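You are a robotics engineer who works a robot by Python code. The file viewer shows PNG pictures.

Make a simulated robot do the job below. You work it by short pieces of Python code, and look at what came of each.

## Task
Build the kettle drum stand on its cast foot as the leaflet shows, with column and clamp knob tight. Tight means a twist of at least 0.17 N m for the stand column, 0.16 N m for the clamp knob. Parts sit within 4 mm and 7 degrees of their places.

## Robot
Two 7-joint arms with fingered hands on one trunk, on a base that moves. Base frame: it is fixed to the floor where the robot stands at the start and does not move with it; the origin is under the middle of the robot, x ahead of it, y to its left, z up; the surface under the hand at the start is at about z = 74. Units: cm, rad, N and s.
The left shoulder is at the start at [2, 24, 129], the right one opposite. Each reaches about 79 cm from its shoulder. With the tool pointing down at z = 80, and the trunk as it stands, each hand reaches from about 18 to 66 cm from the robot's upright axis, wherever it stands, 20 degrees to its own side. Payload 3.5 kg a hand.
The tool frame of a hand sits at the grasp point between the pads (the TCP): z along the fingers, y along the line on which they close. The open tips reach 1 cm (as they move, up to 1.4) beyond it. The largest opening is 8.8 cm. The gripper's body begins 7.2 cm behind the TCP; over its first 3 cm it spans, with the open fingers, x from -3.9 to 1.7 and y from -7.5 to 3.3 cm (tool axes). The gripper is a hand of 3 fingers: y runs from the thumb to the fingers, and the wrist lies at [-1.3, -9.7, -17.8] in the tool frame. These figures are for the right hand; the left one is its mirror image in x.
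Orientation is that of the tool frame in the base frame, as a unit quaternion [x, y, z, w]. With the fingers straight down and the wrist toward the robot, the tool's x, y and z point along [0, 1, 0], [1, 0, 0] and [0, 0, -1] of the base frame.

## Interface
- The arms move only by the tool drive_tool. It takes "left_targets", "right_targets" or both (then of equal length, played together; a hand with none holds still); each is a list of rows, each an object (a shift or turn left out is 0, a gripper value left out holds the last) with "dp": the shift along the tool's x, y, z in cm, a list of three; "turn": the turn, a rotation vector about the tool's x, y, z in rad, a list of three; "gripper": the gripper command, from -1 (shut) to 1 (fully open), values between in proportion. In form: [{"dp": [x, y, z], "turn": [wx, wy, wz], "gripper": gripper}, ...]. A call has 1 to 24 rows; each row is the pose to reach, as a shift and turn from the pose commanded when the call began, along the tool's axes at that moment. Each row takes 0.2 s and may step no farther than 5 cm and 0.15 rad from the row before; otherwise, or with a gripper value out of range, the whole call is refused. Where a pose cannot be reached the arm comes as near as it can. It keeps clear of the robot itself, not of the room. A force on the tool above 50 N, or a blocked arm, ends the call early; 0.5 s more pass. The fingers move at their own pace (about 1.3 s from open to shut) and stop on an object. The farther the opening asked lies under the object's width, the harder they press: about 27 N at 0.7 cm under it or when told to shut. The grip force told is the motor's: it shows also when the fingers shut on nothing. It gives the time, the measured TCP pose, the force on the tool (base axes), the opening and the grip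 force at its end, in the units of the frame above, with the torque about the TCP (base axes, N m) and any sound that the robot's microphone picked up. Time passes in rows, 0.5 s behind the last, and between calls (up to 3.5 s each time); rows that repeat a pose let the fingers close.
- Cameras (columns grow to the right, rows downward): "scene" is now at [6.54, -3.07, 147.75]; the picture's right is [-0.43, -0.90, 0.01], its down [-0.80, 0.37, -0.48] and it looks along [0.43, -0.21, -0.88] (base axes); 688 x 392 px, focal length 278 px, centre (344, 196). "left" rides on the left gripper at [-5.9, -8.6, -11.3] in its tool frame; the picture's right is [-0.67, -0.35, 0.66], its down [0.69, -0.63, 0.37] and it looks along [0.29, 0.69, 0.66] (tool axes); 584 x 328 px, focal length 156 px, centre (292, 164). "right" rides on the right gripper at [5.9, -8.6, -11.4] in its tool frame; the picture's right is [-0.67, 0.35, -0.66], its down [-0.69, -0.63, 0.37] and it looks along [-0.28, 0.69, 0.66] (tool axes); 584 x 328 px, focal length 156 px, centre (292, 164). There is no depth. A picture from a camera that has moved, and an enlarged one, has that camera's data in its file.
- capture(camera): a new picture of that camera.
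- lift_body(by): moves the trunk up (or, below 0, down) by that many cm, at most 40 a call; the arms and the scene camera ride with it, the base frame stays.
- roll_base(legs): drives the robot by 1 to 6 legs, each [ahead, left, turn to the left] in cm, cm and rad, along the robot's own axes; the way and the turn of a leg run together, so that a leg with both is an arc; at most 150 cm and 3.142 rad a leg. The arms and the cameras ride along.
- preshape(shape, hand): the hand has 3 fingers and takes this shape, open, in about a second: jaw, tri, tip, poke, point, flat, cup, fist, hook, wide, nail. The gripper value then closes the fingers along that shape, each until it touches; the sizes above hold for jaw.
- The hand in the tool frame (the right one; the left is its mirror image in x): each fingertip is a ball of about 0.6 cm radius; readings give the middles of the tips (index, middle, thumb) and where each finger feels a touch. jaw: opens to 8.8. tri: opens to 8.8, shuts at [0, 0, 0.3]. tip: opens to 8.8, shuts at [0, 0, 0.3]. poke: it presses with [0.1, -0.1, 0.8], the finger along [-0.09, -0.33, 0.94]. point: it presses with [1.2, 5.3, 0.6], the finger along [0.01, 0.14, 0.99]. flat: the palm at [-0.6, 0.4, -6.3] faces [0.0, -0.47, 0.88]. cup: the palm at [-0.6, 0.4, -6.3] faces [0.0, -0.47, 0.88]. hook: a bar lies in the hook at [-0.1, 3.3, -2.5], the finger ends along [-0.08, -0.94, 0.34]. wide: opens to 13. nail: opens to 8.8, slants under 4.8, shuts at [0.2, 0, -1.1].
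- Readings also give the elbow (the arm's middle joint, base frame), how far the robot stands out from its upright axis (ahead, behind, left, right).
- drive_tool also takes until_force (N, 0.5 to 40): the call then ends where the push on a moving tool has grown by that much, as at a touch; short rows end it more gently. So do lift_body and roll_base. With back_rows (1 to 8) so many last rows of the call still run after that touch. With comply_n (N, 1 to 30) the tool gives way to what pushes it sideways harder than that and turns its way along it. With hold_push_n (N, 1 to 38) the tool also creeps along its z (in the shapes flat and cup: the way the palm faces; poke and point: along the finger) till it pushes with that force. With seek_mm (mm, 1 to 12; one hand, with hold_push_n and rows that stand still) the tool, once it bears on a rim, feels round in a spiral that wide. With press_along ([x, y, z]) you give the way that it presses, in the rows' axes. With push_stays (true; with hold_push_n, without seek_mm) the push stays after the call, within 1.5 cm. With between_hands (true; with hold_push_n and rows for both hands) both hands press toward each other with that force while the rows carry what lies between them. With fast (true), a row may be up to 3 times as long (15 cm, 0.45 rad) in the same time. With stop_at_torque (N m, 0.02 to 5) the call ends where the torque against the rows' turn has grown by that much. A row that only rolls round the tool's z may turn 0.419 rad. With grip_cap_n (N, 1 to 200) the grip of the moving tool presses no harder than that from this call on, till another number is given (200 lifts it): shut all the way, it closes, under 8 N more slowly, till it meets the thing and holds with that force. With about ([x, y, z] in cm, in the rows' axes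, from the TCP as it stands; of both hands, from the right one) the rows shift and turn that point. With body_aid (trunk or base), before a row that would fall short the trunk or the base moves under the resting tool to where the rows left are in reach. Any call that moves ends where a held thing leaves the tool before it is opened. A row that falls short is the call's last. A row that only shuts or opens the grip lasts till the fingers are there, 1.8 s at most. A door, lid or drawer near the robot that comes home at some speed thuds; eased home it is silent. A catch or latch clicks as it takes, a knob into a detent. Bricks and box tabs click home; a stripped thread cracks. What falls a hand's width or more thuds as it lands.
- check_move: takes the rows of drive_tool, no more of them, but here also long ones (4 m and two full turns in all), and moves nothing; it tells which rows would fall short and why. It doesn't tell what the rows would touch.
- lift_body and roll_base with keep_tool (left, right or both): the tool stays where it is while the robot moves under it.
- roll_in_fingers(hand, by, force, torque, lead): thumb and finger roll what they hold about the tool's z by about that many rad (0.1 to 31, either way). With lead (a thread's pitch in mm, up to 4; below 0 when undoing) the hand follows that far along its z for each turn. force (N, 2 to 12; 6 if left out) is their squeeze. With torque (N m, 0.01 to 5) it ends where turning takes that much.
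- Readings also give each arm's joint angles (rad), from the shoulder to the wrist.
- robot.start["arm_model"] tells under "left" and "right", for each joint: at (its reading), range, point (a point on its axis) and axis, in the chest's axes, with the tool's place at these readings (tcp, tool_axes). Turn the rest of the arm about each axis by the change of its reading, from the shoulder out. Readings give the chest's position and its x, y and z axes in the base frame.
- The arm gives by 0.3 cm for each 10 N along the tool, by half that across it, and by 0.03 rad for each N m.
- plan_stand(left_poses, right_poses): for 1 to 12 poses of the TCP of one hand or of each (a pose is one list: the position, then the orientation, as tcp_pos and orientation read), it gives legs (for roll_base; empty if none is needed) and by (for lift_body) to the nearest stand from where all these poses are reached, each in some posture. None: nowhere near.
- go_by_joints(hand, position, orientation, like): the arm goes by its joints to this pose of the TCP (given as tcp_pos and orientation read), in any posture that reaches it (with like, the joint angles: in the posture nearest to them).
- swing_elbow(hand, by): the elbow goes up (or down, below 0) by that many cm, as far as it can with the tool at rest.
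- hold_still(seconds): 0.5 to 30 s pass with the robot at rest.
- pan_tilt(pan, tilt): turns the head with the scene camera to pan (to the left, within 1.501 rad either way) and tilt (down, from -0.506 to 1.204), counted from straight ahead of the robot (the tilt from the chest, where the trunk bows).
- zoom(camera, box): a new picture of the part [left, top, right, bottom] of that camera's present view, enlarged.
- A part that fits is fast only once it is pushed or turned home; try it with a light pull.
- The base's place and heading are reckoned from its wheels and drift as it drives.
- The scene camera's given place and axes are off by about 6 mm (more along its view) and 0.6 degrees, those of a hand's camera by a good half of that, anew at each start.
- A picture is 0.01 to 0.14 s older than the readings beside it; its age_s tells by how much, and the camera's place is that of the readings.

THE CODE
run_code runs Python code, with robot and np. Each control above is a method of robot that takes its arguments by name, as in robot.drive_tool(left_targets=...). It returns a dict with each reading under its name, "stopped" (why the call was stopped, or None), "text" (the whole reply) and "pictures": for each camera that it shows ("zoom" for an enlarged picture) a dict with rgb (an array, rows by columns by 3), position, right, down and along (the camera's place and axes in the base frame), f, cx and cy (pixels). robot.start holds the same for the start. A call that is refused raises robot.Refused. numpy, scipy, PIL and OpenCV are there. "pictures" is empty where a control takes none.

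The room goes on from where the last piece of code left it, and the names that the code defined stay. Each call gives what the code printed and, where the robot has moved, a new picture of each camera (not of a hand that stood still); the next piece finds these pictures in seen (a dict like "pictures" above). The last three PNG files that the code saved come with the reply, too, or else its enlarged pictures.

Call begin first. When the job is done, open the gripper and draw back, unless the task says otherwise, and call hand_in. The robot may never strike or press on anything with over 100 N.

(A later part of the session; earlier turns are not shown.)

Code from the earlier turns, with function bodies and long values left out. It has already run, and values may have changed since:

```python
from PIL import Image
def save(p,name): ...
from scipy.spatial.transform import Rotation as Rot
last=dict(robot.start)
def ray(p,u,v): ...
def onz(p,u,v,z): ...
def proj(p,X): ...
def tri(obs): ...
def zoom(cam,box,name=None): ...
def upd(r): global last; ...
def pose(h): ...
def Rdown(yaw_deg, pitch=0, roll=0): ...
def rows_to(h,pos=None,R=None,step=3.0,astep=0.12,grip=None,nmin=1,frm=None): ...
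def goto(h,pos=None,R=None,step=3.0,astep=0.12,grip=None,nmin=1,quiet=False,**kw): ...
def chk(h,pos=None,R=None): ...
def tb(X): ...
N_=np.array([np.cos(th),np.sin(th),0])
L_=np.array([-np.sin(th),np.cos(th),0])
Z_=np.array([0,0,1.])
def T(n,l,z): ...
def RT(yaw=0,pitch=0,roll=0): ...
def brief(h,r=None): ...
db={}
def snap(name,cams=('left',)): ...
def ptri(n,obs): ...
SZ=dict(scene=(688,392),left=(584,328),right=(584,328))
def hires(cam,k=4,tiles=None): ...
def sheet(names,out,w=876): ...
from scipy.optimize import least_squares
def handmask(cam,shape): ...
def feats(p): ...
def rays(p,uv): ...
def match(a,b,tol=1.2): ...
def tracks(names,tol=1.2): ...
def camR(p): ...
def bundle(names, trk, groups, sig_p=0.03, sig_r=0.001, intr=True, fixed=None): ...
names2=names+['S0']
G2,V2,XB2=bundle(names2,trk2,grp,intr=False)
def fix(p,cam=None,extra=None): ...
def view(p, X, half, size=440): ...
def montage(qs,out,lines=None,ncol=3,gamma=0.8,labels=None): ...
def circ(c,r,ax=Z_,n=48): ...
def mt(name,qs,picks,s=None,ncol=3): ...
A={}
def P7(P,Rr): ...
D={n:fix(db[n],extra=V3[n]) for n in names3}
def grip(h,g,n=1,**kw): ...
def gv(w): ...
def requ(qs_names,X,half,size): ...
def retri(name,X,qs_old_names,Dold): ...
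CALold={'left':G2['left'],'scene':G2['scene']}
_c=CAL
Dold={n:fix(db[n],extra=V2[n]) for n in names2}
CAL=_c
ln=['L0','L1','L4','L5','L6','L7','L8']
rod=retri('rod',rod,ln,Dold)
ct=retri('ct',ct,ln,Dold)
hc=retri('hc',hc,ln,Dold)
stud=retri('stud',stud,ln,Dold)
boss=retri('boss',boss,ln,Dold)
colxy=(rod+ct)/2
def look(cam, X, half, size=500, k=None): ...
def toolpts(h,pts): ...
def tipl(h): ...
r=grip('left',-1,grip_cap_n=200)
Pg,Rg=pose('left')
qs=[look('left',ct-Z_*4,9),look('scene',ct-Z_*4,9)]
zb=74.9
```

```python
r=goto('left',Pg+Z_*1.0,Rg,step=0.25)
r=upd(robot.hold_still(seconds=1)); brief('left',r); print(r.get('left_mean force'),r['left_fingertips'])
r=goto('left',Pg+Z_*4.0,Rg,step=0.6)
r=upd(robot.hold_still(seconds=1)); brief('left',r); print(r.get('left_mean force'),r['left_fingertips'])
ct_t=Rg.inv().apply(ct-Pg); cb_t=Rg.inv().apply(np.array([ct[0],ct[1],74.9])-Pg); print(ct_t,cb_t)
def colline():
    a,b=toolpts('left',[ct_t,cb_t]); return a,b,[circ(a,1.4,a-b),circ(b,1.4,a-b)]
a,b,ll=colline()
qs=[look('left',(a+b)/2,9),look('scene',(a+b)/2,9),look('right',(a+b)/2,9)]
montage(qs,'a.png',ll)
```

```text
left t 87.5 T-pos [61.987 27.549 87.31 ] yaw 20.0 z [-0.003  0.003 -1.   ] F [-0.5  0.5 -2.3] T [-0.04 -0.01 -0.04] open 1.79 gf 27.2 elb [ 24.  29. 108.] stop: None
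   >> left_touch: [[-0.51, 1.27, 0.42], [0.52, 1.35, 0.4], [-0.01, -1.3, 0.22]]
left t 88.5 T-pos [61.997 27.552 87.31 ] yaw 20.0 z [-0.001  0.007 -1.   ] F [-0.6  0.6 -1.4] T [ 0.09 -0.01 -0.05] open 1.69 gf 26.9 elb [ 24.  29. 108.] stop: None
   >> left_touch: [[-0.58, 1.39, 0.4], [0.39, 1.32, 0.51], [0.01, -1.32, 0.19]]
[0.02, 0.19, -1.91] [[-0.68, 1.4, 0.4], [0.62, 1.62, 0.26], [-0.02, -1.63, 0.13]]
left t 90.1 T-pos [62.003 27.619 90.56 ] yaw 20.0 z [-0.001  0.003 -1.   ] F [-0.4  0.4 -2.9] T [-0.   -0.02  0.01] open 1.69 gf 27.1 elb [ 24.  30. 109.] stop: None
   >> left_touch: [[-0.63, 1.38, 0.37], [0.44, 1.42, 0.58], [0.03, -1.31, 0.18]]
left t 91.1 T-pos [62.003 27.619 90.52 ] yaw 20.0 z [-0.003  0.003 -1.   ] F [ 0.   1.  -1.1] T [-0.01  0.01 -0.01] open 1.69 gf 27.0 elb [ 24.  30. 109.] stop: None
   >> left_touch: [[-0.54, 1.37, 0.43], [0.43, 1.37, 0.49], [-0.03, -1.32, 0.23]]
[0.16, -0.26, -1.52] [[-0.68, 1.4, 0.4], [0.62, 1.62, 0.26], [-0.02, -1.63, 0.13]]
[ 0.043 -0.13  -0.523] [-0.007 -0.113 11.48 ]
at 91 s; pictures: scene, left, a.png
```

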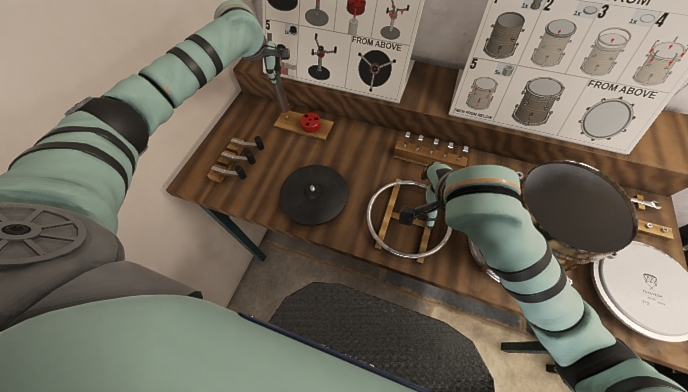

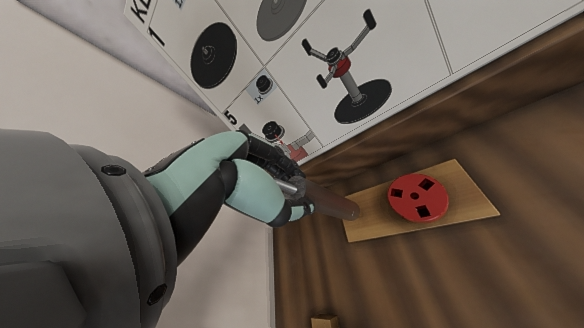

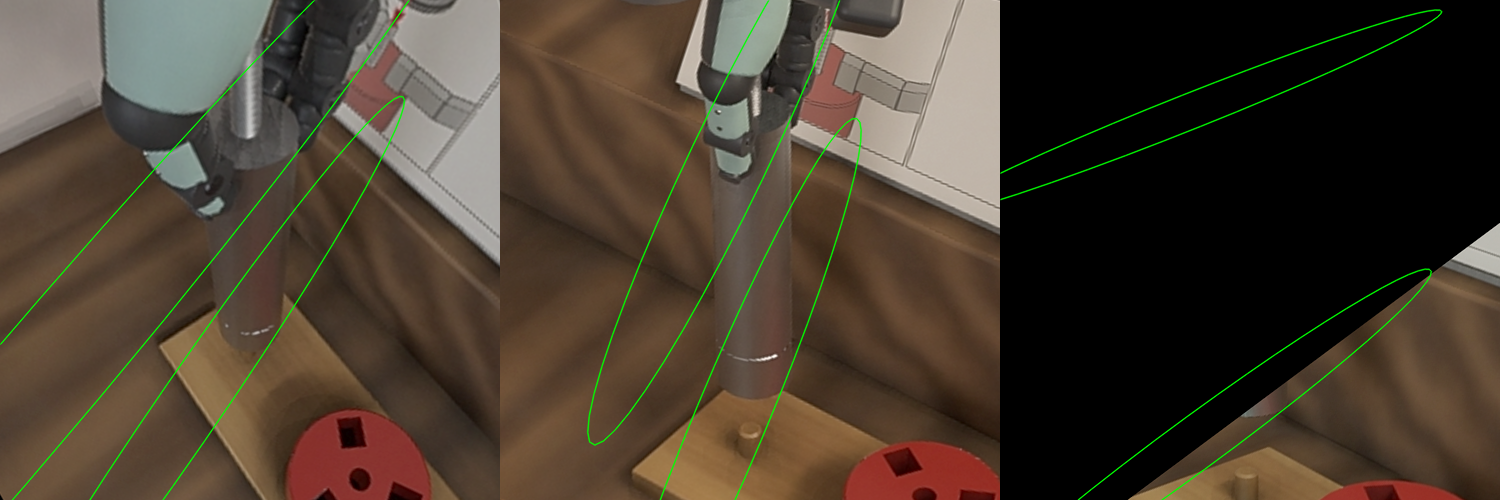

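```python
def circ(c,r,ax=Z_,n=48):
    ax=np.array(ax,float); ax=ax/np.linalg.norm(ax); u=np.cross(ax,[1,0,0.01]);u/=np.linalg.norm(u);w=np.cross(ax,u);a=np.linspace(0,2*np.pi,n)
    return np.array(c)+r*(np.outer(np.cos(a),u)+np.outer(np.sin(a),w))
goto('left',Pg+Z_*8.5,Rg,step=1.0)
r=goto('left',[stud[0],stud[1],94],RT(20),step=1.5)
r=goto('left',[stud[0],stud[1],92],RT(20),step=0.7)
print([l for l in r['text'].split('\n') if 'allow' in l or 'joint' in l])
a,b,ll=colline()
qs=[look('left',(a+b)/2,9,560),look('scene',(a+b)/2,9,560),look('right',(a+b)/2,9,560)]
montage(qs,'a.png',ll+[circ(stud,.4)])
```

```text
left t 93.1 T-pos [61.884 27.648 94.81 ] yaw 20.0 z [-0.001  0.003 -1.   ] F [0.3 0.1 0.1] T [0.03 0.01 0.02] open 0.18 gf 0.0 elb [ 24.  30. 111.] stop: stopped in row 5 (left hand): the held thing left the tool; the commanded pose is now the measured one
left t 94.0 T-pos [61.856 27.637 94.84 ] yaw 20.0 z [-0.003  0.003 -1.   ] F [-0.1 -0.4  0.3] T [-0.    0.01 -0.01] open 0.02 gf 27.6 elb [ 24.  30. 111.] stop: stopped in row 1 (left hand): the held thing left the tool; the commanded pose is now the measured one
left t 103.6 T-pos [40.197  9.654 92.18 ] yaw 19.9 z [ 0.003 -0.003 -1.   ] F [-0.6  0.8  0. ] T [-0.01 -0.02 -0.02] open 0.02 gf 27.0 elb [ 16.  32. 106.] stop: None
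['left_joint angles: [0.482, 0.998, -0.656, 2.34, 1.117, -2.08, 2.096]', 'right_joint angles: [0.499, 0.239, -0.75, 2.178, 0.853, -2.213, 1.497]', "left joints allow a turn about the tool's z of: [5.585, -0.349]"]
at 104 s; pictures: scene, left, a.png
```

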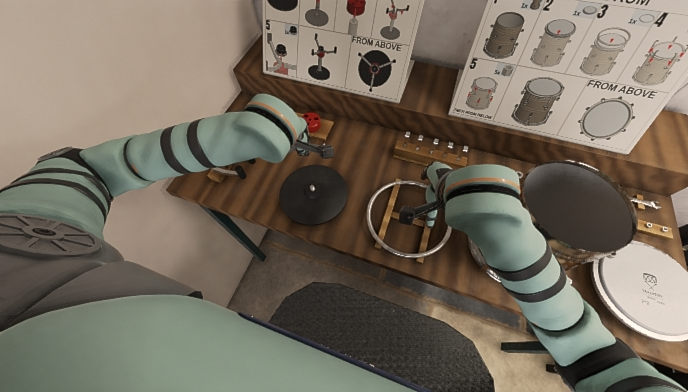

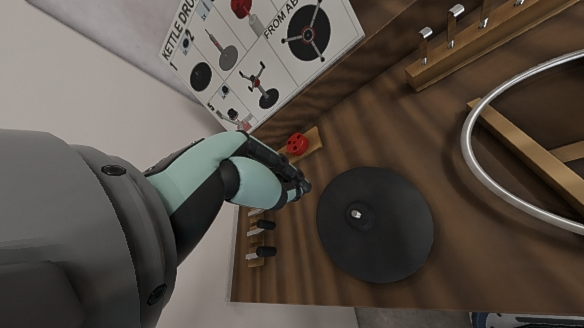

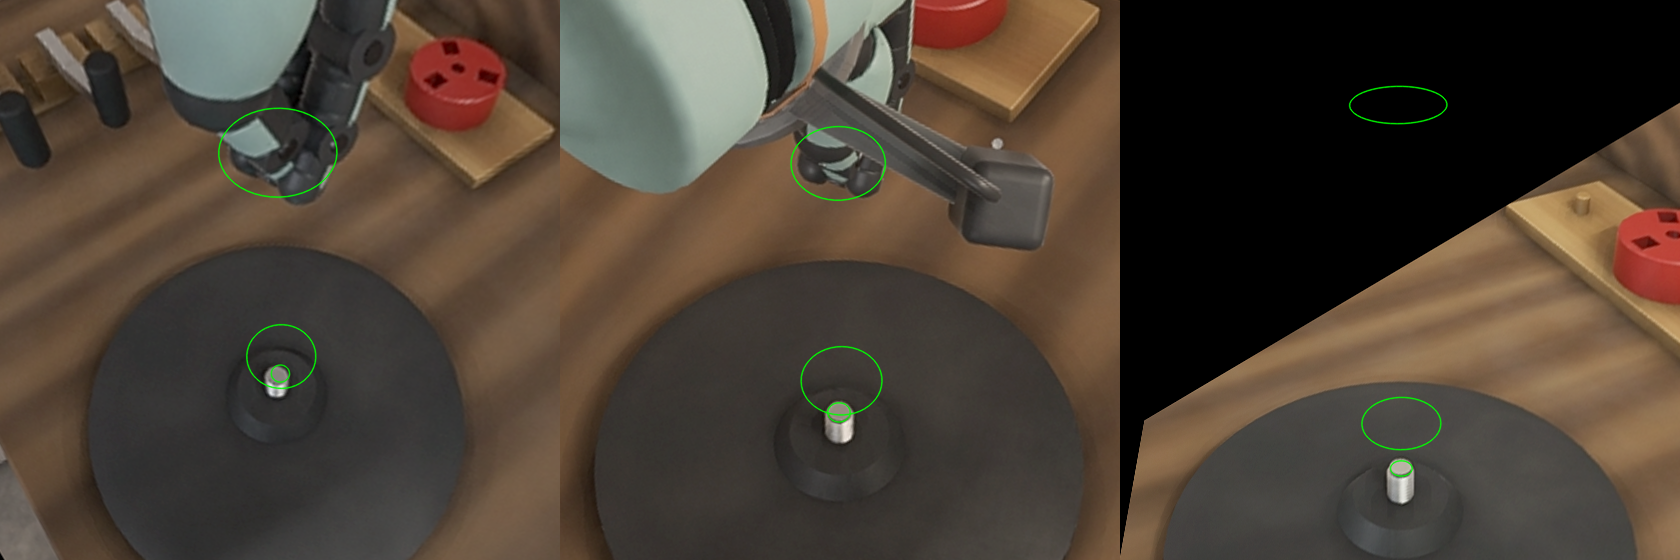

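```python
class Stop(Exception): pass
def go(h,*a,**k):
    r=goto(h,*a,**k)
    if r['stopped']: print(r['text']); raise Stop(r['stopped'])
    return r
go('left',T(42,2,100),RT(-10),step=2,grip=1)
p=zoom('scene',[150,60,400,230],'a.png')
p=hires('left',4); Image.fromarray(p['rgb']).resize((1168,656)).save('b.png')
```

```text
left t 105.9 T-pos [42.034  2.177 99.82 ] yaw -10.1 z [ 0.001  0.004 -1.   ] F [ 0.  -0.1  1. ] T [ 0.    0.   -0.02] open 8.0 gf 0.0 elb [ 22.  30. 109.] stop: None
at 112 s; pictures: scene, left, a.png, b.png
```

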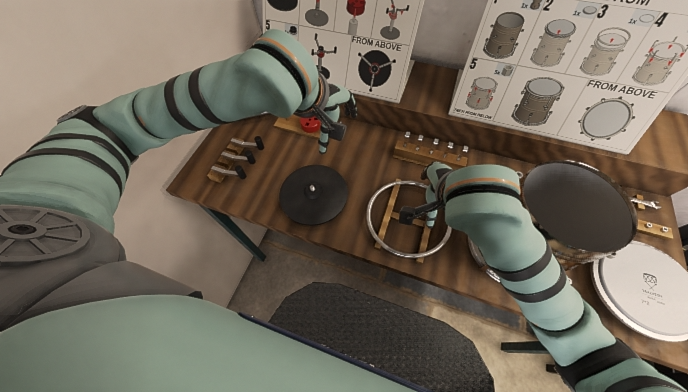

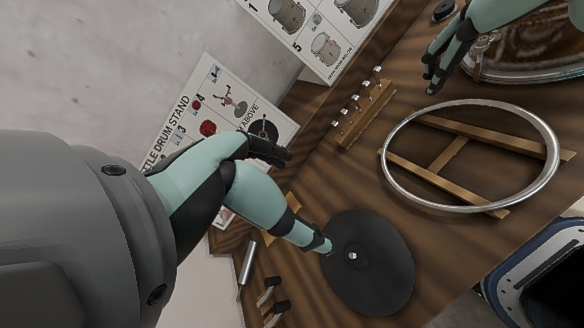

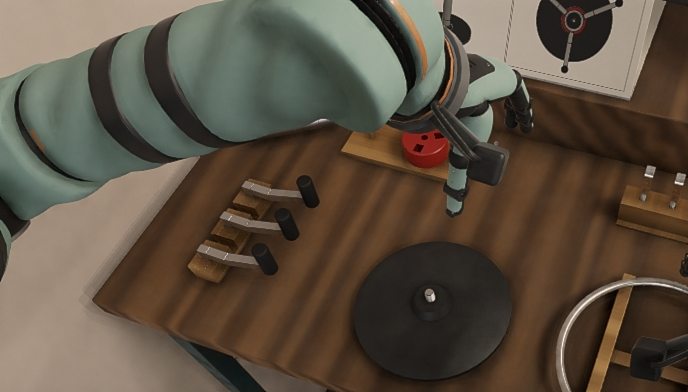

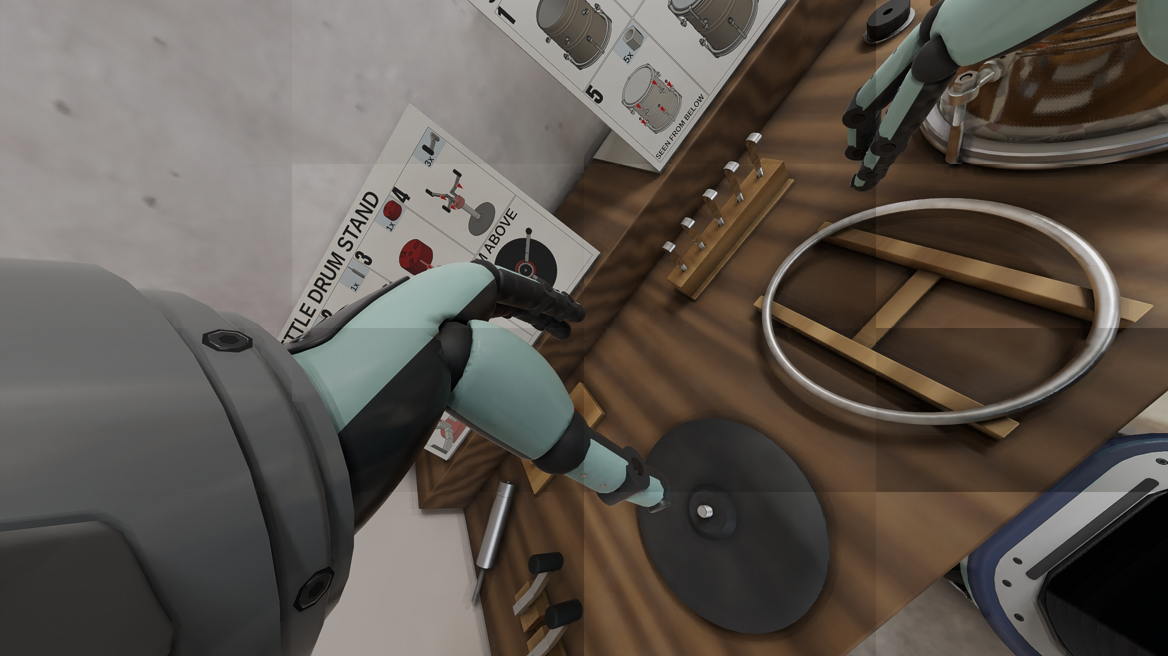

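```python
p['cam']='left'; D['C0']=fix(p)
go('left',T(50,26,98),RT(55),step=2,astep=0.1)
upd(robot.hold_still(seconds=0.5))
D['C1']=fix(hires('left',4))
Image.fromarray(D['C1']['rgb']).resize((1168,656)).save('b.png')
qs=[view(D['C0'],T(58,41,75.4),13,600),view(D['C1'],T(58,41,75.4),13,600)]
montage(qs,'a.png')
```

```text
left t 117.3 T-pos [49.874 26.134 97.98 ] yaw 55.0 z [-0.004 -0.004 -1.   ] F [-0.1  0.6  0.1] T [ 0.04 -0.03  0.03] open 8.0 gf 0.2 elb [ 19.  34. 113.] stop: None
at 124 s; pictures: scene, left, b.png, a.png
```

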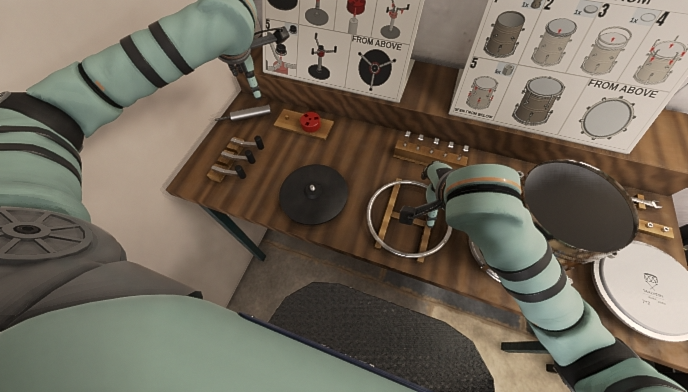

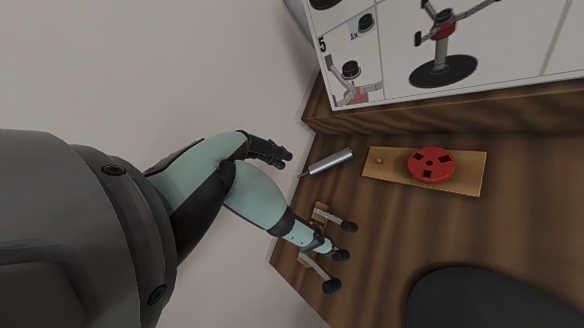

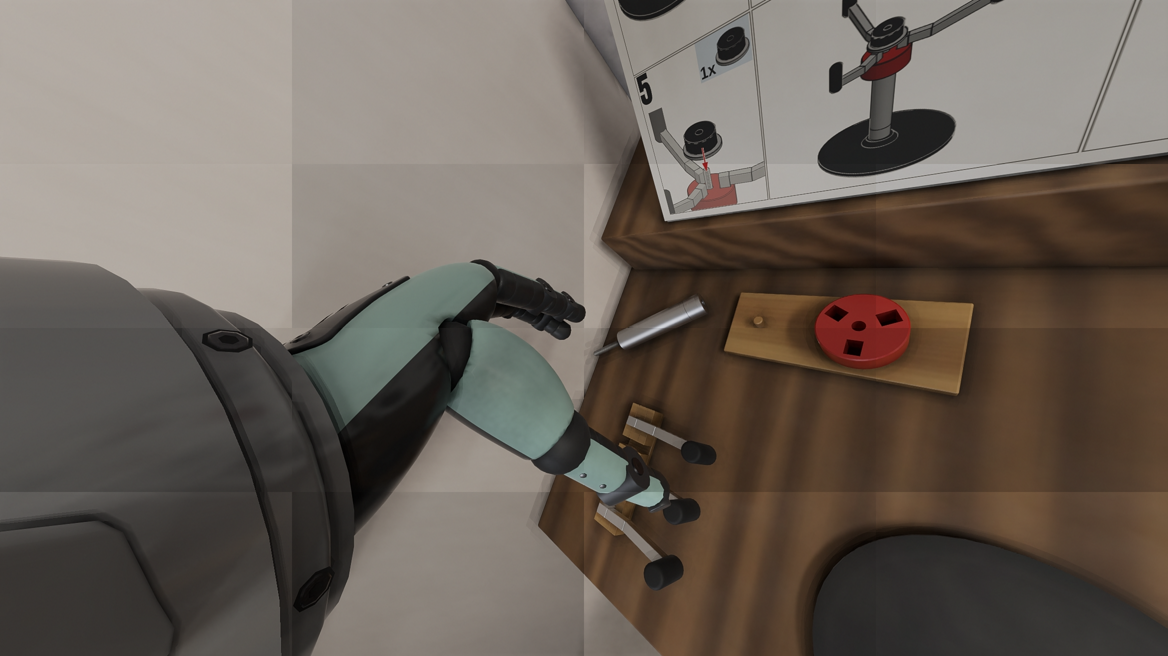

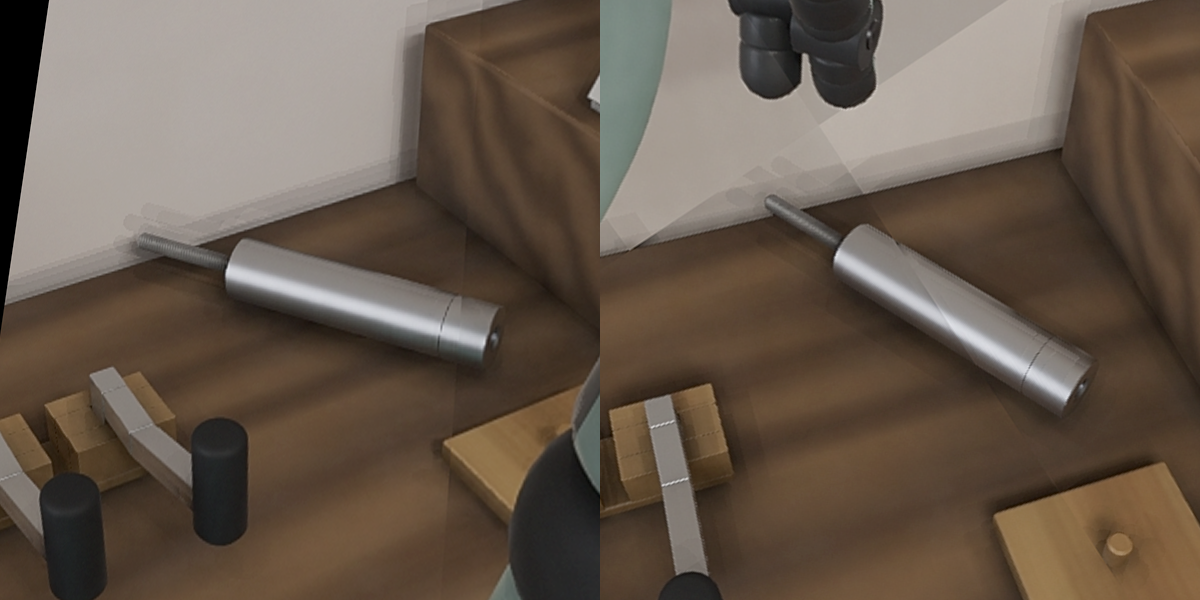

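```python
qS=look('scene',T(58,41,75.4),13,600)
tipC=mt('rodtip',qs,[(140,241),(770,202)])
botC=mt('bottom',qs,[(493,338),(1081,388)])
cor=mt('corner',qs,[(416,178),(1062,148)])
shc=mt('shelf',qs,[(427,24),(1087,14)])
pin=tb(onz(qs[1],519,544,76.0)); print(pin)
ax=(tipC-botC)/np.linalg.norm(tipC-botC); print(tb(ax),np.linalg.norm(tipC-botC),np.degrees(np.arctan2(tb(ax)[1],tb(ax)[0])))
print([tb(onz(qs[0],*uv,74.0)) for uv in [(5,303),(416,178)]],[tb(onz(qs[1],*uv,74.0)) for uv in [(0,256),(462,148)]])
def cyl(b,ax): return [circ(b,1.4,ax),circ(b+12*ax,1.4,ax),circ(b+17.15*ax,.4,ax),circ(b+1.8*ax,1.4,ax)]
montage(qs+[qS],'a.png',cyl(botC,ax))
```

```text
rodtip [53.99 48.41 75.51] [0.1 0.1]
bottom [63.45 34.33 75.55] [0.05 0.05]
corner [69.16 48.37 74.37] [0.04 0.04]
shelf [68.51 47.23 83.38] [0.01 0.01]
[61.804 27.621 76.   ]
[-0.558  0.83  -0.002] 16.96969829194348 123.90559799516146
[array([47.467, 49.213, 74.   ]), array([69.546, 48.876, 74.   ])] [array([45.851, 48.918, 74.   ]), array([69.329, 48.787, 74.   ])]
at 126 s; pictures: a.png
```

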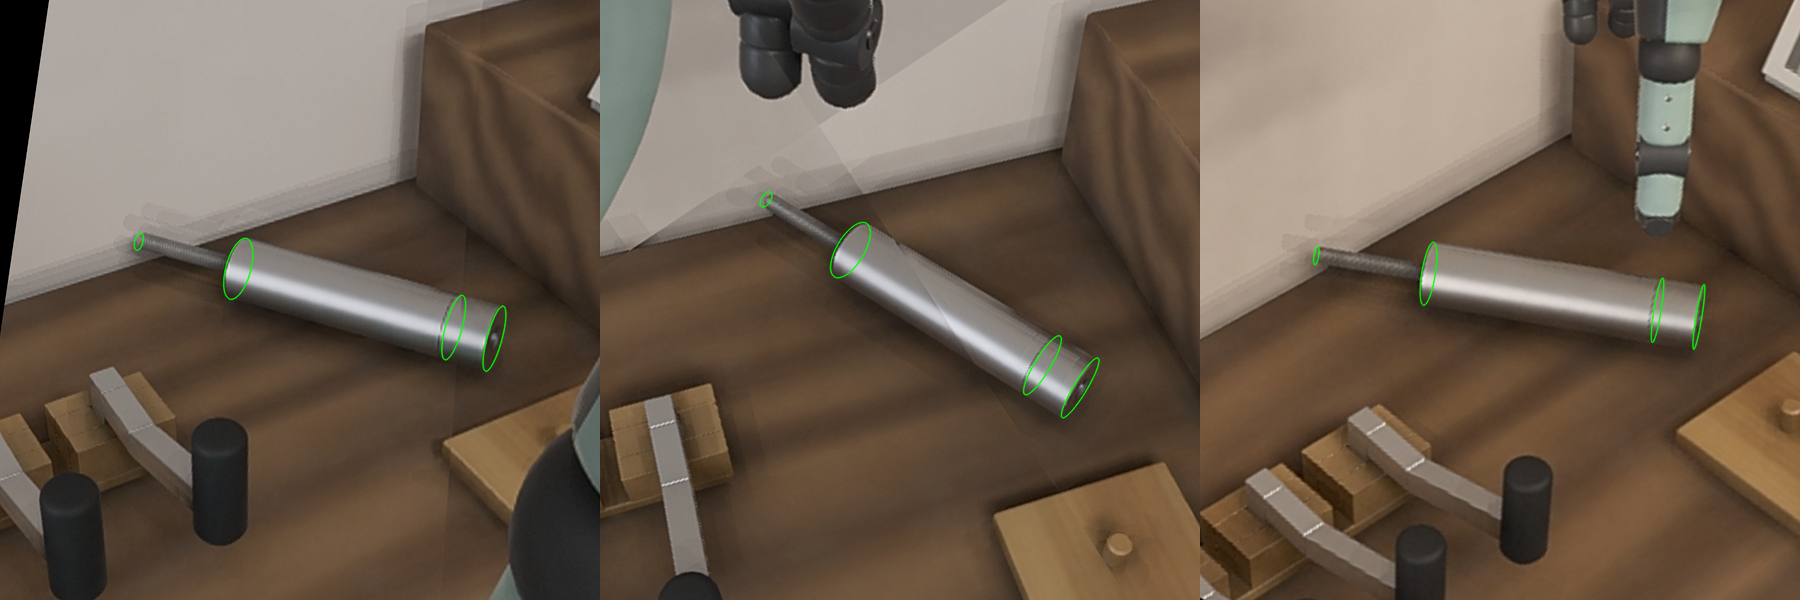

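```python
axT=ax.copy(); axT[2]=0; axT/=np.linalg.norm(axT)
hgr=7.2
Pgr=botC+hgr*axT; Pgr[2]=75.35; yawg=np.degrees(np.arctan2(tb(axT)[1],tb(axT)[0]))-90
print(tb(Pgr),yawg)
go('right',T(38,-17,100),RT(15),step=2)
go('left',T(52,28,101),RT(yawg),step=2,astep=0.1)
upd(robot.preshape(shape='jaw',hand='left'))
r=upd(robot.lift_body(by=-7)); brief('left',r); brief('right',r); print(tb(r['chest position']))
chk('left',Pgr,RT(yawg))
```

```text
[59.439 40.304 75.35 ] 33.90559799516146
right t 129.6 T-pos [ 38.274 -16.992 100.03 ] yaw 15.2 z [ 0.002 -0.001 -1.   ] F [-0.3 -0.6 -0.1] T [-0.02 -0.01 -0.02] open 8.74 gf 0.1 elb [ 25. -42.  99.] stop: None
left t 131.0 T-pos [ 51.915  27.829 100.84 ] yaw 33.7 z [ 0.008  0.004 -1.   ] F [0.2 0.2 0.2] T [ 0.04 -0.02  0.01] open 8.0 gf 0.0 elb [ 17.  36. 114.] stop: None
left t 133.8 T-pos [51.88 27.89 94.13] yaw 33.8 z [ 0.008  0.006 -1.   ] F [0.5 0.5 1.1] T [-0.01 -0.    0.04] open 8.01 gf 0.0 elb [ 17.  37. 110.] stop: None
right t 133.8 T-pos [ 37.834 -16.94   93.06 ] yaw 14.8 z [ 0.  0. -1.] F [-0.3  0.8  0.1] T [ 0.   -0.01  0.03] open 8.77 gf 0.0 elb [ 35. -48. 107.] stop: None
[  1.915 -14.829 113.91 ]
every row is in reach
left fingertips at the last pose, as now bent (base frame): [[75.0, 16.2, 74.9], [74.7, 17.6, 74.7], [65.2, 14.5, 75.1]]
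at 134 s; pictures: scene, right, left
```

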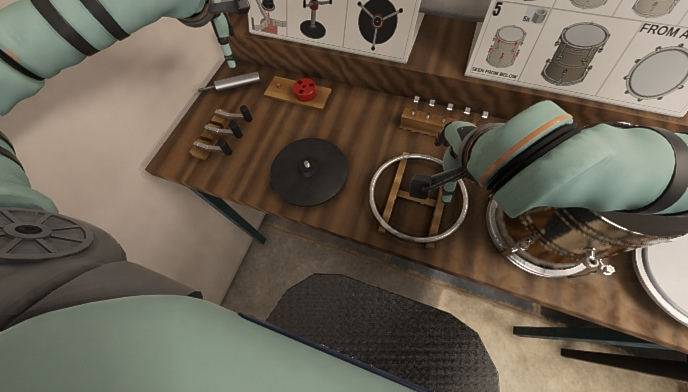

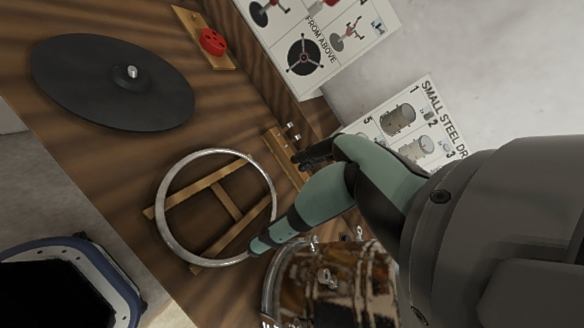

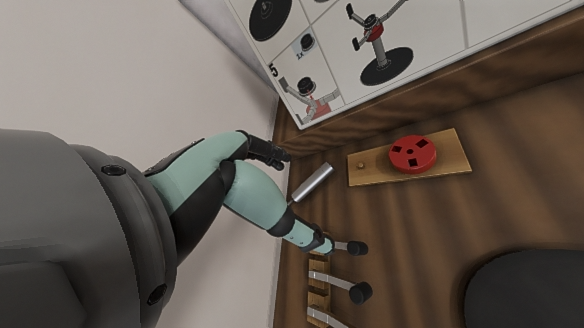

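```python
r=upd(robot.swing_elbow(hand='right',by=6)); brief('right',r)
def brief2():
    print('   chest',tb(last['chest position']).round(1),'relb',tb(last['right_elbow']).round(0),'jl',last['left_joint angles'])
# the drum: compare the old and a new head view
qo=view(D['S0'],T(42,-38,78),16,500); qn=look('scene',T(42,-38,78),16,500)
montage([qo,qn],'b.png',[circ(T(42.9,-41.2,75.5),10.3)])
go('left',Pgr+Z_*12,RT(yawg),step=1.5,grip=gv(5.2)); brief2()
go('left',Pgr+Z_*4.5,RT(yawg),step=1,until_force=4); brief2()
qs=[look('left',Pgr,9,600),look('scene',Pgr,9,600)]
montage(qs,'a.png',cyl(botC,ax)+tipl('left')+[toolpts('left',[[0,0,0],[0,0,4.4]])])
```

```text
right t 137.1 T-pos [ 38.135 -16.94   93.08 ] yaw 15.0 z [-0.002  0.005 -1.   ] F [ 0.3 -0.3 -0.5] T [-0.02  0.01  0.03] open 8.77 gf 0.0 elb [ 36. -48. 112.] stop: None
left t 141.6 T-pos [59.44  40.409 87.19 ] yaw 33.8 z [-0.001 -0.004 -1.   ] F [-1.4 -0.2 -0.3] T [ 0.03  0.   -0.03] open 5.14 gf 0.1 elb [ 22.  34. 106.] stop: None
   chest [  2.  -14.7 113.6] relb [ 36. -48. 112.] jl [0.759, 1.199, -0.476, 1.208, 1.218, -1.262, 1.087]
left t 144.9 T-pos [59.397 40.027 79.94 ] yaw 33.8 z [-0.002 -0.006 -1.   ] F [ 0.4  0.1 -0.6] T [-0.    0.01  0.02] open 5.14 gf 0.1 elb [ 22.  33. 103.] stop: None
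   chest [  2.  -14.7 113.6] relb [ 36. -48. 112.] jl [0.716, 1.087, -0.513, 1.093, 1.084, -1.093, 1.042]
at 145 s; pictures: scene, left, b.png, a.png
```

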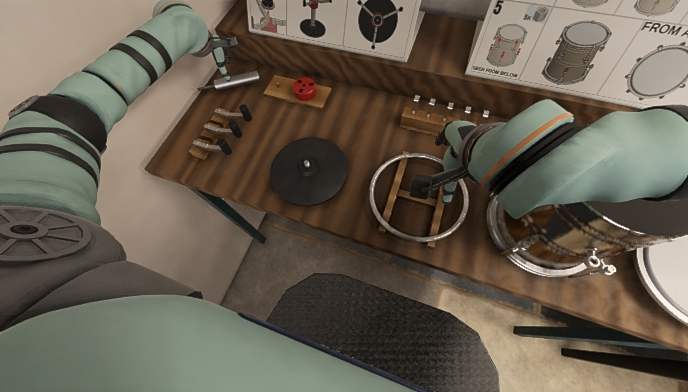

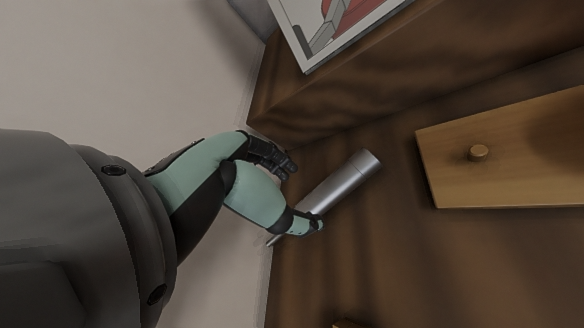

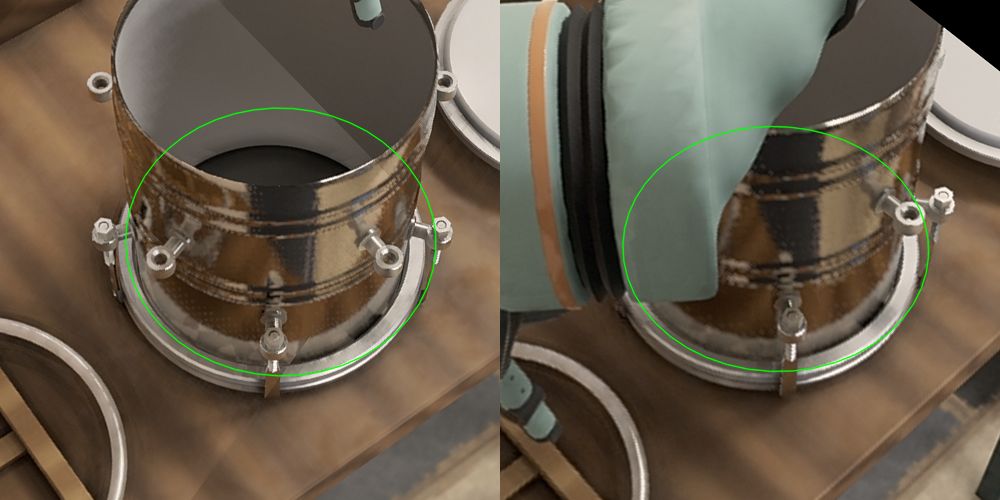

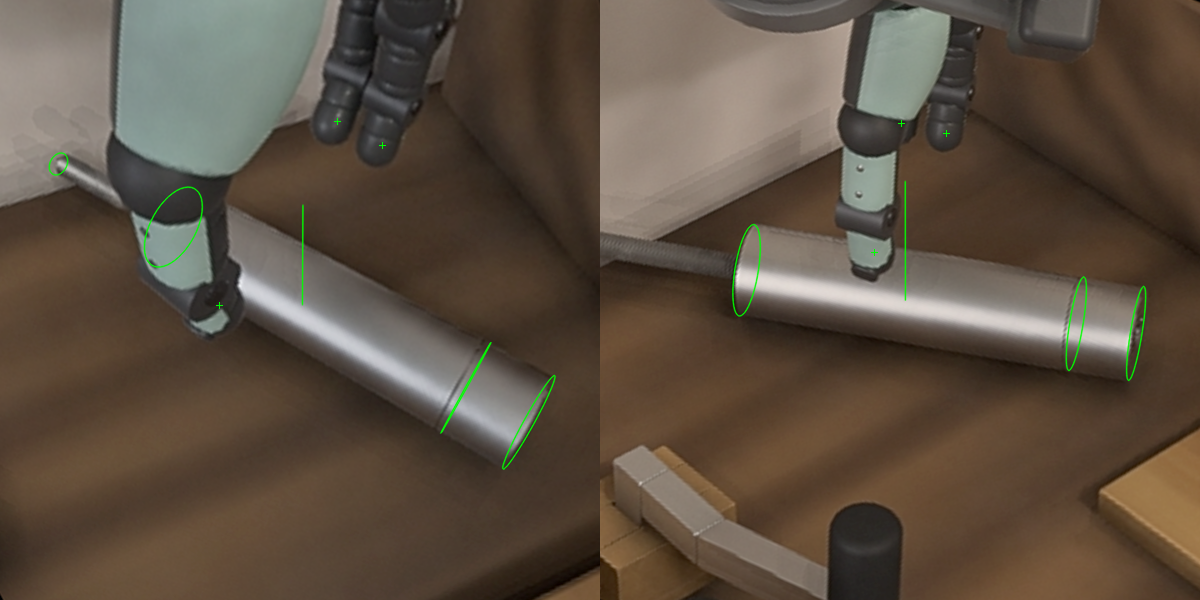

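```python
def fine(h,P,Rr,tol=0.06,atol=0.005,n=3,**kw):
    for i in range(n):
        p,r0=pose(h)
        if np.linalg.norm(p-P)<tol and (r0.inv()*Rr).magnitude()<atol: break
        r=goto(h,P,Rr,step=0.3,quiet=True,nmin=2,**kw)
        if r['stopped']: brief(h,r); raise Stop(r['stopped'])
    brief(h)
go('left',Pgr+Z_*1.5,RT(yawg),step=0.6,until_force=3)
fine('left',Pgr+Z_*1.0,RT(yawg))
r=goto('left',Pgr,RT(yawg),step=0.15,until_force=2)
r=grip('left',gv(3.4)); brief('left',r); print(r['left_fingertips'])
r=grip('left',-1,grip_cap_n=6); brief('left',r); print(r['left_fingertips'])
r=grip('left',-1,n=3,grip_cap_n=10); brief('left',r); print(r['left_fingertips'])
qs=[look('left',Pgr,9,600),look('scene',Pgr,9,600)]
montage(qs,'a.png',cyl(botC,ax)+tipl('left'))
```

```text
left t 146.5 T-pos [59.421 40.294 76.94 ] yaw 34.3 z [ 0.001  0.004 -1.   ] F [ 0.4 -0.3 -0.1] T [0.01 0.03 0.  ] open 5.14 gf 0.1 elb [ 23.  32. 101.] stop: None
left t 148.5 T-pos [59.593 40.212 76.24 ] yaw 33.8 z [ 0.002 -0.007 -1.   ] F [-0.2  0.   0. ] T [ 0.04  0.01 -0.01] open 5.14 gf 0.2 elb [ 23.  32. 101.] stop: None
left t 150.3 T-pos [59.413 40.205 75.39 ] yaw 34.1 z [-0.004 -0.001 -1.   ] F [-0.3  0.7 -0.5] T [ 0.01 -0.02  0.  ] open 5.14 gf 0.1 elb [ 23.  31. 101.] stop: None
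left t 151.6 T-pos [59.415 40.227 75.4  ] yaw 34.1 z [-0.004 -0.001 -1.   ] F [-0.4  0.3  0. ] T [-0.03 -0.01 -0.02] open 3.34 gf 0.0 elb [ 23.  31. 101.] stop: None
[[-0.44, 2.25, 0.23], [0.93, 2.31, 0.34], [0.01, -2.38, 0.15]]
left t 153.0 T-pos [59.405 40.224 75.38 ] yaw 34.1 z [-0.004 -0.001 -1.   ] F [-0.2 -0.1  0.9] T [-0.02  0.02  0.01] open 2.56 gf 6.1 elb [ 23.  31. 101.] stop: None
   >> left_touch: [[-0.59, 1.46, 0.26], [0.89, 1.52, 0.28], [-0.05, -1.19, 0.17]]
[[-0.55, 1.93, 0.3], [0.8, 2.04, 0.33], [-0.02, -1.7, 0.14]]
left t 153.7 T-pos [59.409 40.214 75.37 ] yaw 34.1 z [-0.004 -0.001 -1.   ] F [-0.   0.6  0.5] T [ 0.02 -0.01 -0.05] open 2.48 gf 9.9 elb [ 23.  31. 101.] stop: None
   >> left_touch: [[-0.55, 1.52, 0.28], [0.89, 1.47, 0.32], [0.0, -1.18, 0.23]]
[[-0.55, 1.93, 0.3], [0.86, 1.9, 0.22], [-0.09, -1.63, 0.19]]
at 154 s; pictures: scene, left, a.png
```

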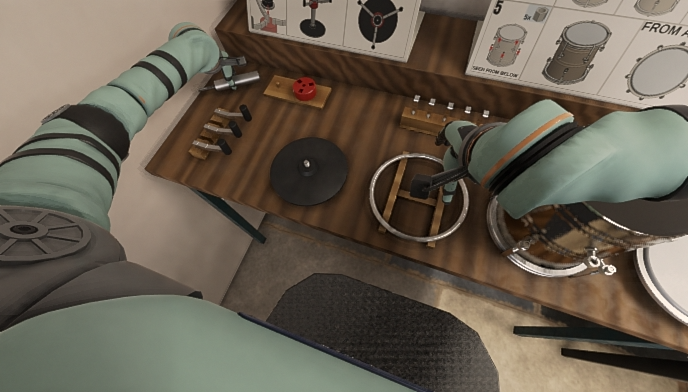

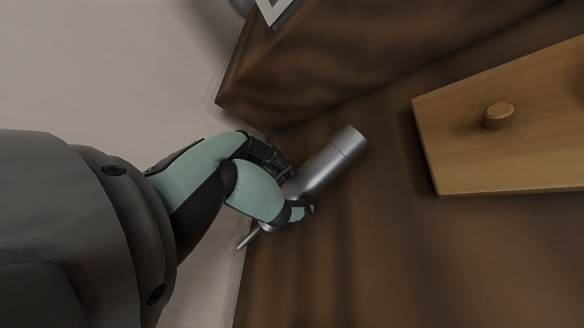

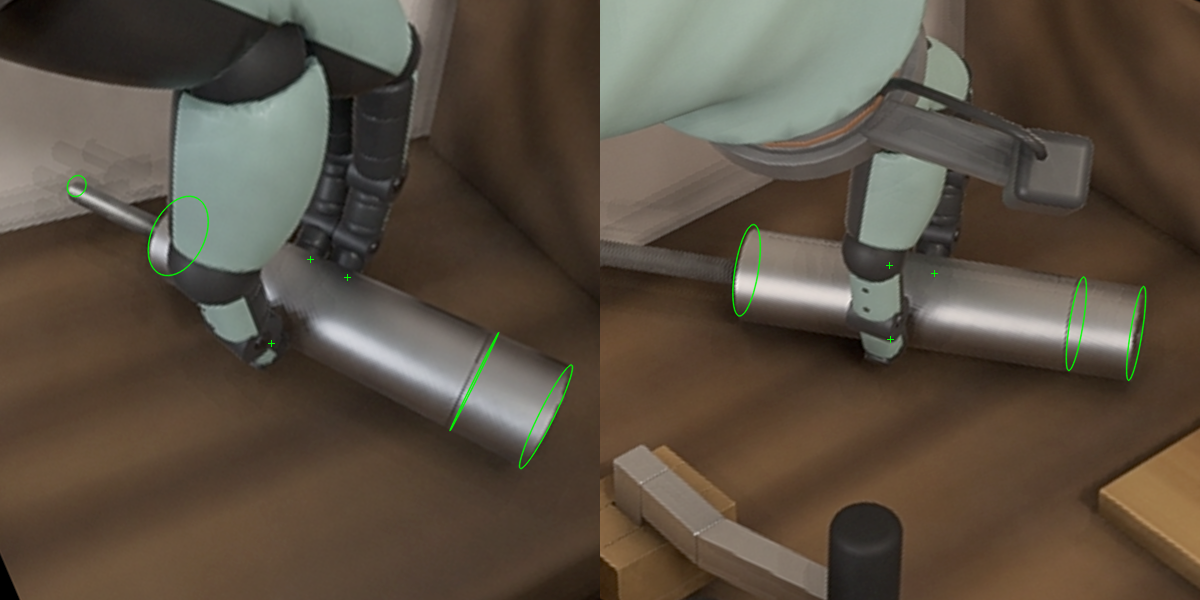

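```python
Pg,Rg=pose('left')
cb_t=Rg.inv().apply(botC-Pg); ax_t=Rg.inv().apply(ax); print(cb_t,ax_t)
def colnow():
    p,r=pose('left'); return p+r.apply(cb_t), r.apply(ax_t)
go('left',Pg+Z_*0.9-axT*0.7,Rg,step=0.25)
b,a=colnow(); q1=look('left',b+7*a,10,600); l1=cyl(b,a)
r=upd(robot.hold_still(seconds=6)); brief('left',r); print(r.get('left_mean force'),r['left_fingertips'])
b,a=colnow(); q2=look('left',b+7*a,10,600); q3=look('scene',b+7*a,10,600); l2=cyl(b,a)
montage([q1,q2,q3],'a.png',lambda i: l1 if i==0 else l2)
```

```text
[-7.142  0.043 -0.197] [1.    0.004 0.004]
left t 155.0 T-pos [59.745 39.552 76.26 ] yaw 34.1 z [-0.004  0.001 -1.   ] F [-0.4 -0.3 -2. ] T [ 0.02  0.03 -0.03] open 2.49 gf 10.2 elb [ 23.  31. 101.] stop: None
   >> left_touch: [[-0.49, 1.57, 0.33], [0.87, 1.53, 0.37], [-0.07, -1.15, 0.17]]
left t 161.0 T-pos [59.745 39.552 76.24 ] yaw 34.1 z [-0.004  0.001 -1.   ] F [-0.6 -0.4 -2.3] T [ 0.02  0.02 -0.01] open 2.44 gf 9.9 elb [ 23.  31. 101.] stop: None
   >> left_touch: [[-0.46, 1.45, 0.27], [0.93, 1.48, 0.3], [0.02, -1.27, 0.19]]
[-0.02, -0.08, -2.0] [[-0.55, 1.93, 0.3], [0.86, 1.9, 0.22], [-0.09, -1.63, 0.19]]
at 161 s; pictures: scene, left, a.png
```

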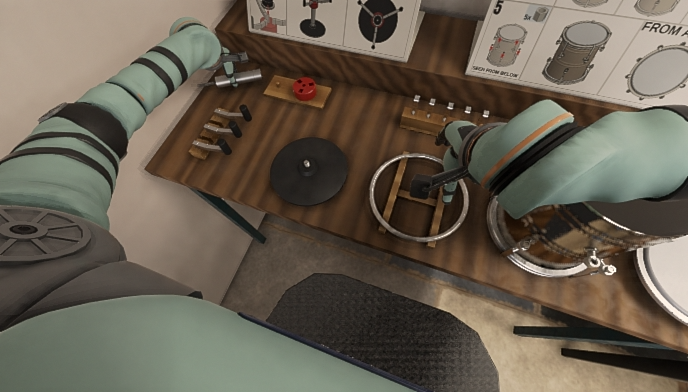

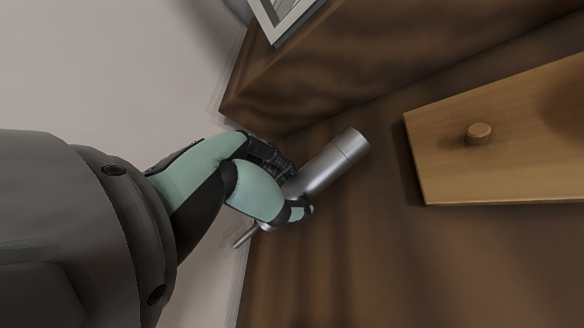

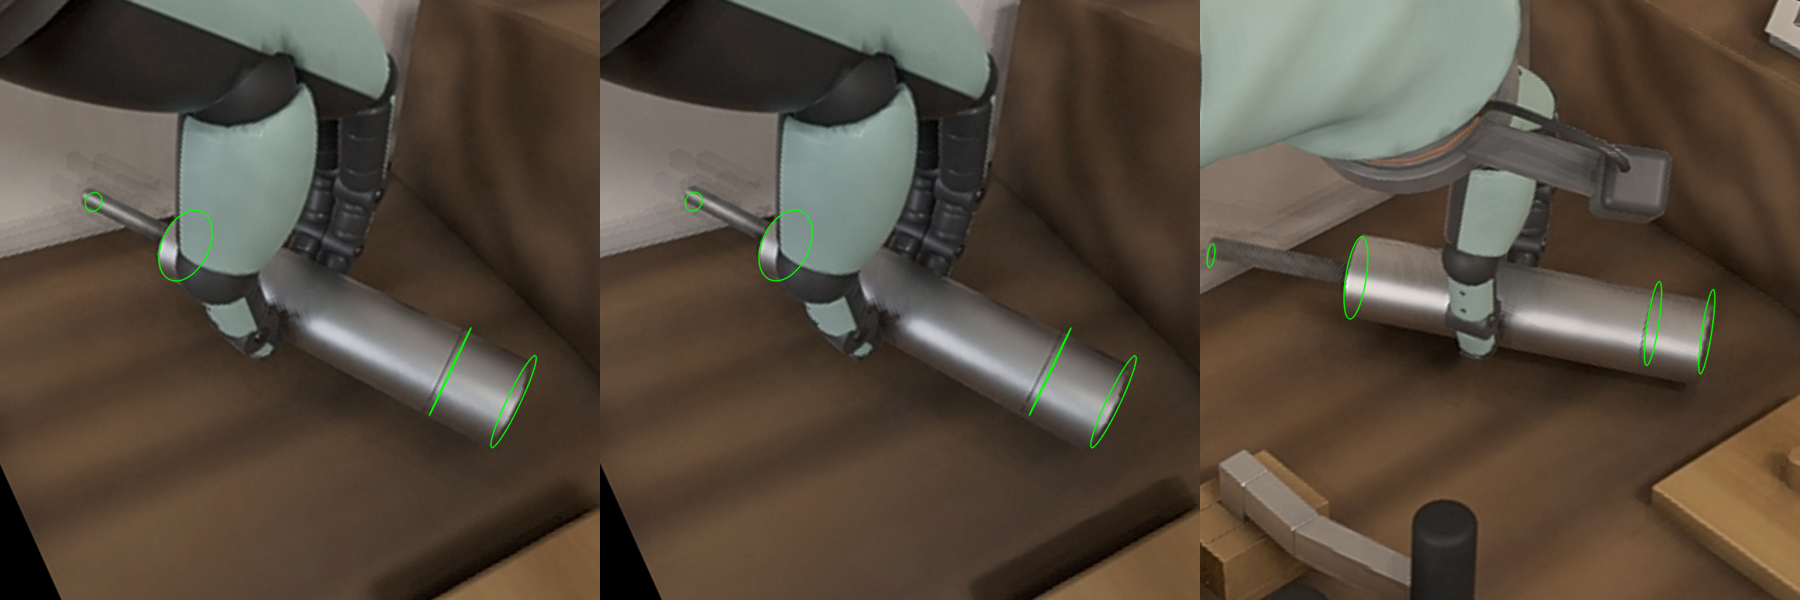

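```python
go('left',T(58,36.5,83),Rg,step=0.7)
go('left',T(56,22,85),Rg,step=1.2)
go('left',T(55,10,86),Rg,step=1.2); brief2()
AM=robot.start['arm_model']
def fk(h,q,chest=None):
    m=AM[h]; Rr=np.eye(3); t=np.zeros(3); pts=[]
    for i in range(7):
        pt=np.array(m['point'][i]); pts.append(Rr@pt+t)
        Ri=Rot.from_rotvec(np.array(m['axis'][i])/np.linalg.norm(m['axis'][i])*(q[i]-m['at'][i])).as_matrix()
        t=Rr@(pt-Ri@pt)+t; Rr=Rr@Ri
    P=Rr@np.array(m['tcp'])+t; M=Rr@np.array(m['tool_axes']).T
    cp,ca=chest or (np.array(last['chest position']),np.array(last['chest axes']).T)
    return cp+ca@P,Rot.from_matrix(ca@M),np.array([cp+ca@x for x in pts])
P_,R_,pts=fk('left',last['left_joint angles']); print(P_-pose('left')[0],(R_.inv()*pose('left')[1]).magnitude(),pts[3],last['left_elbow'])
def ik(h,P,Rr,q0,chest=None,w=0.05):
    rg=np.array(AM[h]['range']); q0=np.clip(q0,rg[:,0]+.031,rg[:,1]-.031)
    def f(q):
        p,r,_=fk(h,q,chest); return np.concatenate([p-P,20*(Rr.inv()*r).as_rotvec(),w*(q-q0)])
    s=least_squares(f,q0,bounds=(rg[:,0]+.03,rg[:,1]-.03),max_nfev=60)
    return s.x,np.linalg.norm(s.fun[:6])
def Rside(phi,el=0):
    z=np.cos(np.radians(phi))*N_+np.sin(np.radians(phi))*L_; x=Z_; y=np.cross(z,x)
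    return Rot.from_matrix(np.array([x,y,z]).T)
rng=np.random.default_rng(0)
for phi in (-30,0,30,60,90,120):
    sols=[]
    for k in range(8):
        rg=np.array(AM['left']['range']); q0=np.array(last['left_joint angles']) if k==0 else rng.uniform(rg[:,0],rg[:,1])
        q,e=ik('left',T(40.2,9.7,86),Rside(phi),q0)
        if e<0.1: sols.append(q)
    print(phi)
    for q in sols[:4]: print('   ',q.round(2),tb(fk('left',q)[2][3]).round(0))
```

```text
left t 163.5 T-pos [57.942 36.596 82.88 ] yaw 34.2 z [-0.004  0.001 -1.   ] F [-0.9  0.2 -1.4] T [-0.01  0.01  0.03] open 2.42 gf 9.3 elb [ 20.  34. 104.] stop: None
   >> left_touch: [[-0.48, 1.59, 0.31], [0.84, 1.52, 0.36], [-0.02, -1.26, 0.14]]
left t 166.6 T-pos [56.078 22.031 85.17 ] yaw 34.2 z [-0.004  0.001 -1.   ] F [-0.3  0.6 -1.9] T [0.01 0.04 0.01] open 2.37 gf 10.0 elb [ 22.  32. 102.] stop: None
   >> left_touch: [[-0.47, 1.49, 0.34], [0.91, 1.52, 0.28], [0.0, -1.17, 0.26]]
left t 169.3 T-pos [54.986  9.951 86.28 ] yaw 34.1 z [-0.004  0.001 -1.   ] F [-0.3  0.7 -1.8] T [ 0.03  0.03 -0.01] open 2.37 gf 9.5 elb [ 27.  27. 100.] stop: None
   >> left_touch: [[-0.58, 1.56, 0.3], [0.91, 1.54, 0.29], [0.07, -1.26, 0.16]]
   chest [  2.1 -14.8 113.7] relb [ 36. -49. 112.] jl [0.859, 0.84, -0.686, 1.855, 1.189, -2.131, 2.15]
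[-0.085  0.195  0.005] 0.0019352236252143556 [35.394 15.055 99.366] [34.96, 15.19, 99.57]
-30
    [ 1.15  1.45 -2.06  1.9  -1.93 -1.26  2.01] [ 21.  36. 113.]
    [ 1.32  1.39 -2.29  1.89  0.57  1.36 -1.94] [ 23.  35. 114.]
    [-0.09  0.38  0.28  1.88 -1.65  1.59 -0.32] [ 2. 21. 86.]
0
    [ 1.01  1.41 -2.02  2.19 -1.2  -1.34  1.35] [ 20.  36. 110.]
    [-0.3   0.06  0.25  2.16  1.91 -1.07 -2.63] [-5. 12. 85.]
    [-0.33  0.77 -0.18  2.16 -0.56  0.28 -0.58] [-4. 30. 93.]
    [-0.28  0.94 -0.32  2.16 -2.68 -0.27  1.89] [-1. 33. 96.]
30
    [ 1.    1.1  -2.    2.3  -0.33 -2.1   1.26] [ 25.  32. 104.]
    [-0.41  0.2  -0.21  2.27  2.71  0.15  2.02] [-8. 14. 87.]
    [-0.42  0.13 -0.17  2.27  0.21 -0.14 -1.66] [-9. 12. 87.]
    [ 1.07  1.08 -2.09  2.3  -0.25 -2.19  1.35] [ 27.  31. 105.]
60
    [ 0.75  0.81 -1.54  2.19  0.4  -2.83  1.49] [24. 27. 95.]
    [-0.42 -0.37 -0.26  2.14 -1.67 -0.35 -0.15] [-6. -3. 88.]
    [-0.42 -0.37 -0.26  2.14 -1.67 -0.35 -0.15] [-6. -3. 88.]
90
    [ 0.44  0.39 -0.95  1.89  0.08 -2.83  1.12] [17. 17. 86.]
    [-0.08 -0.37 -0.31  1.86 -1.55 -1.28  0.18] [ 2. -2. 86.]
    [ 0.   -0.18 -0.44  1.86 -1.28 -1.55  0.22] [ 4.  3. 84.]
120
    [ 1.81  0.14 -2.46  1.5   2.68 -2.55  2.53] [ 37.   1. 113.]
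    [ 1.82  0.14 -2.47  1.5   2.67 -2.53  2.52] [ 37.   1. 114.]
    [ 0.35 -0.34 -0.15  1.49 -1.17 -2.13  0.59] [13. -2. 86.]
    [ 1.86  0.09 -2.54  1.5  -2.33  2.4  -2.55] [ 37.  -1. 114.]
at 169 s; pictures: scene, left
```

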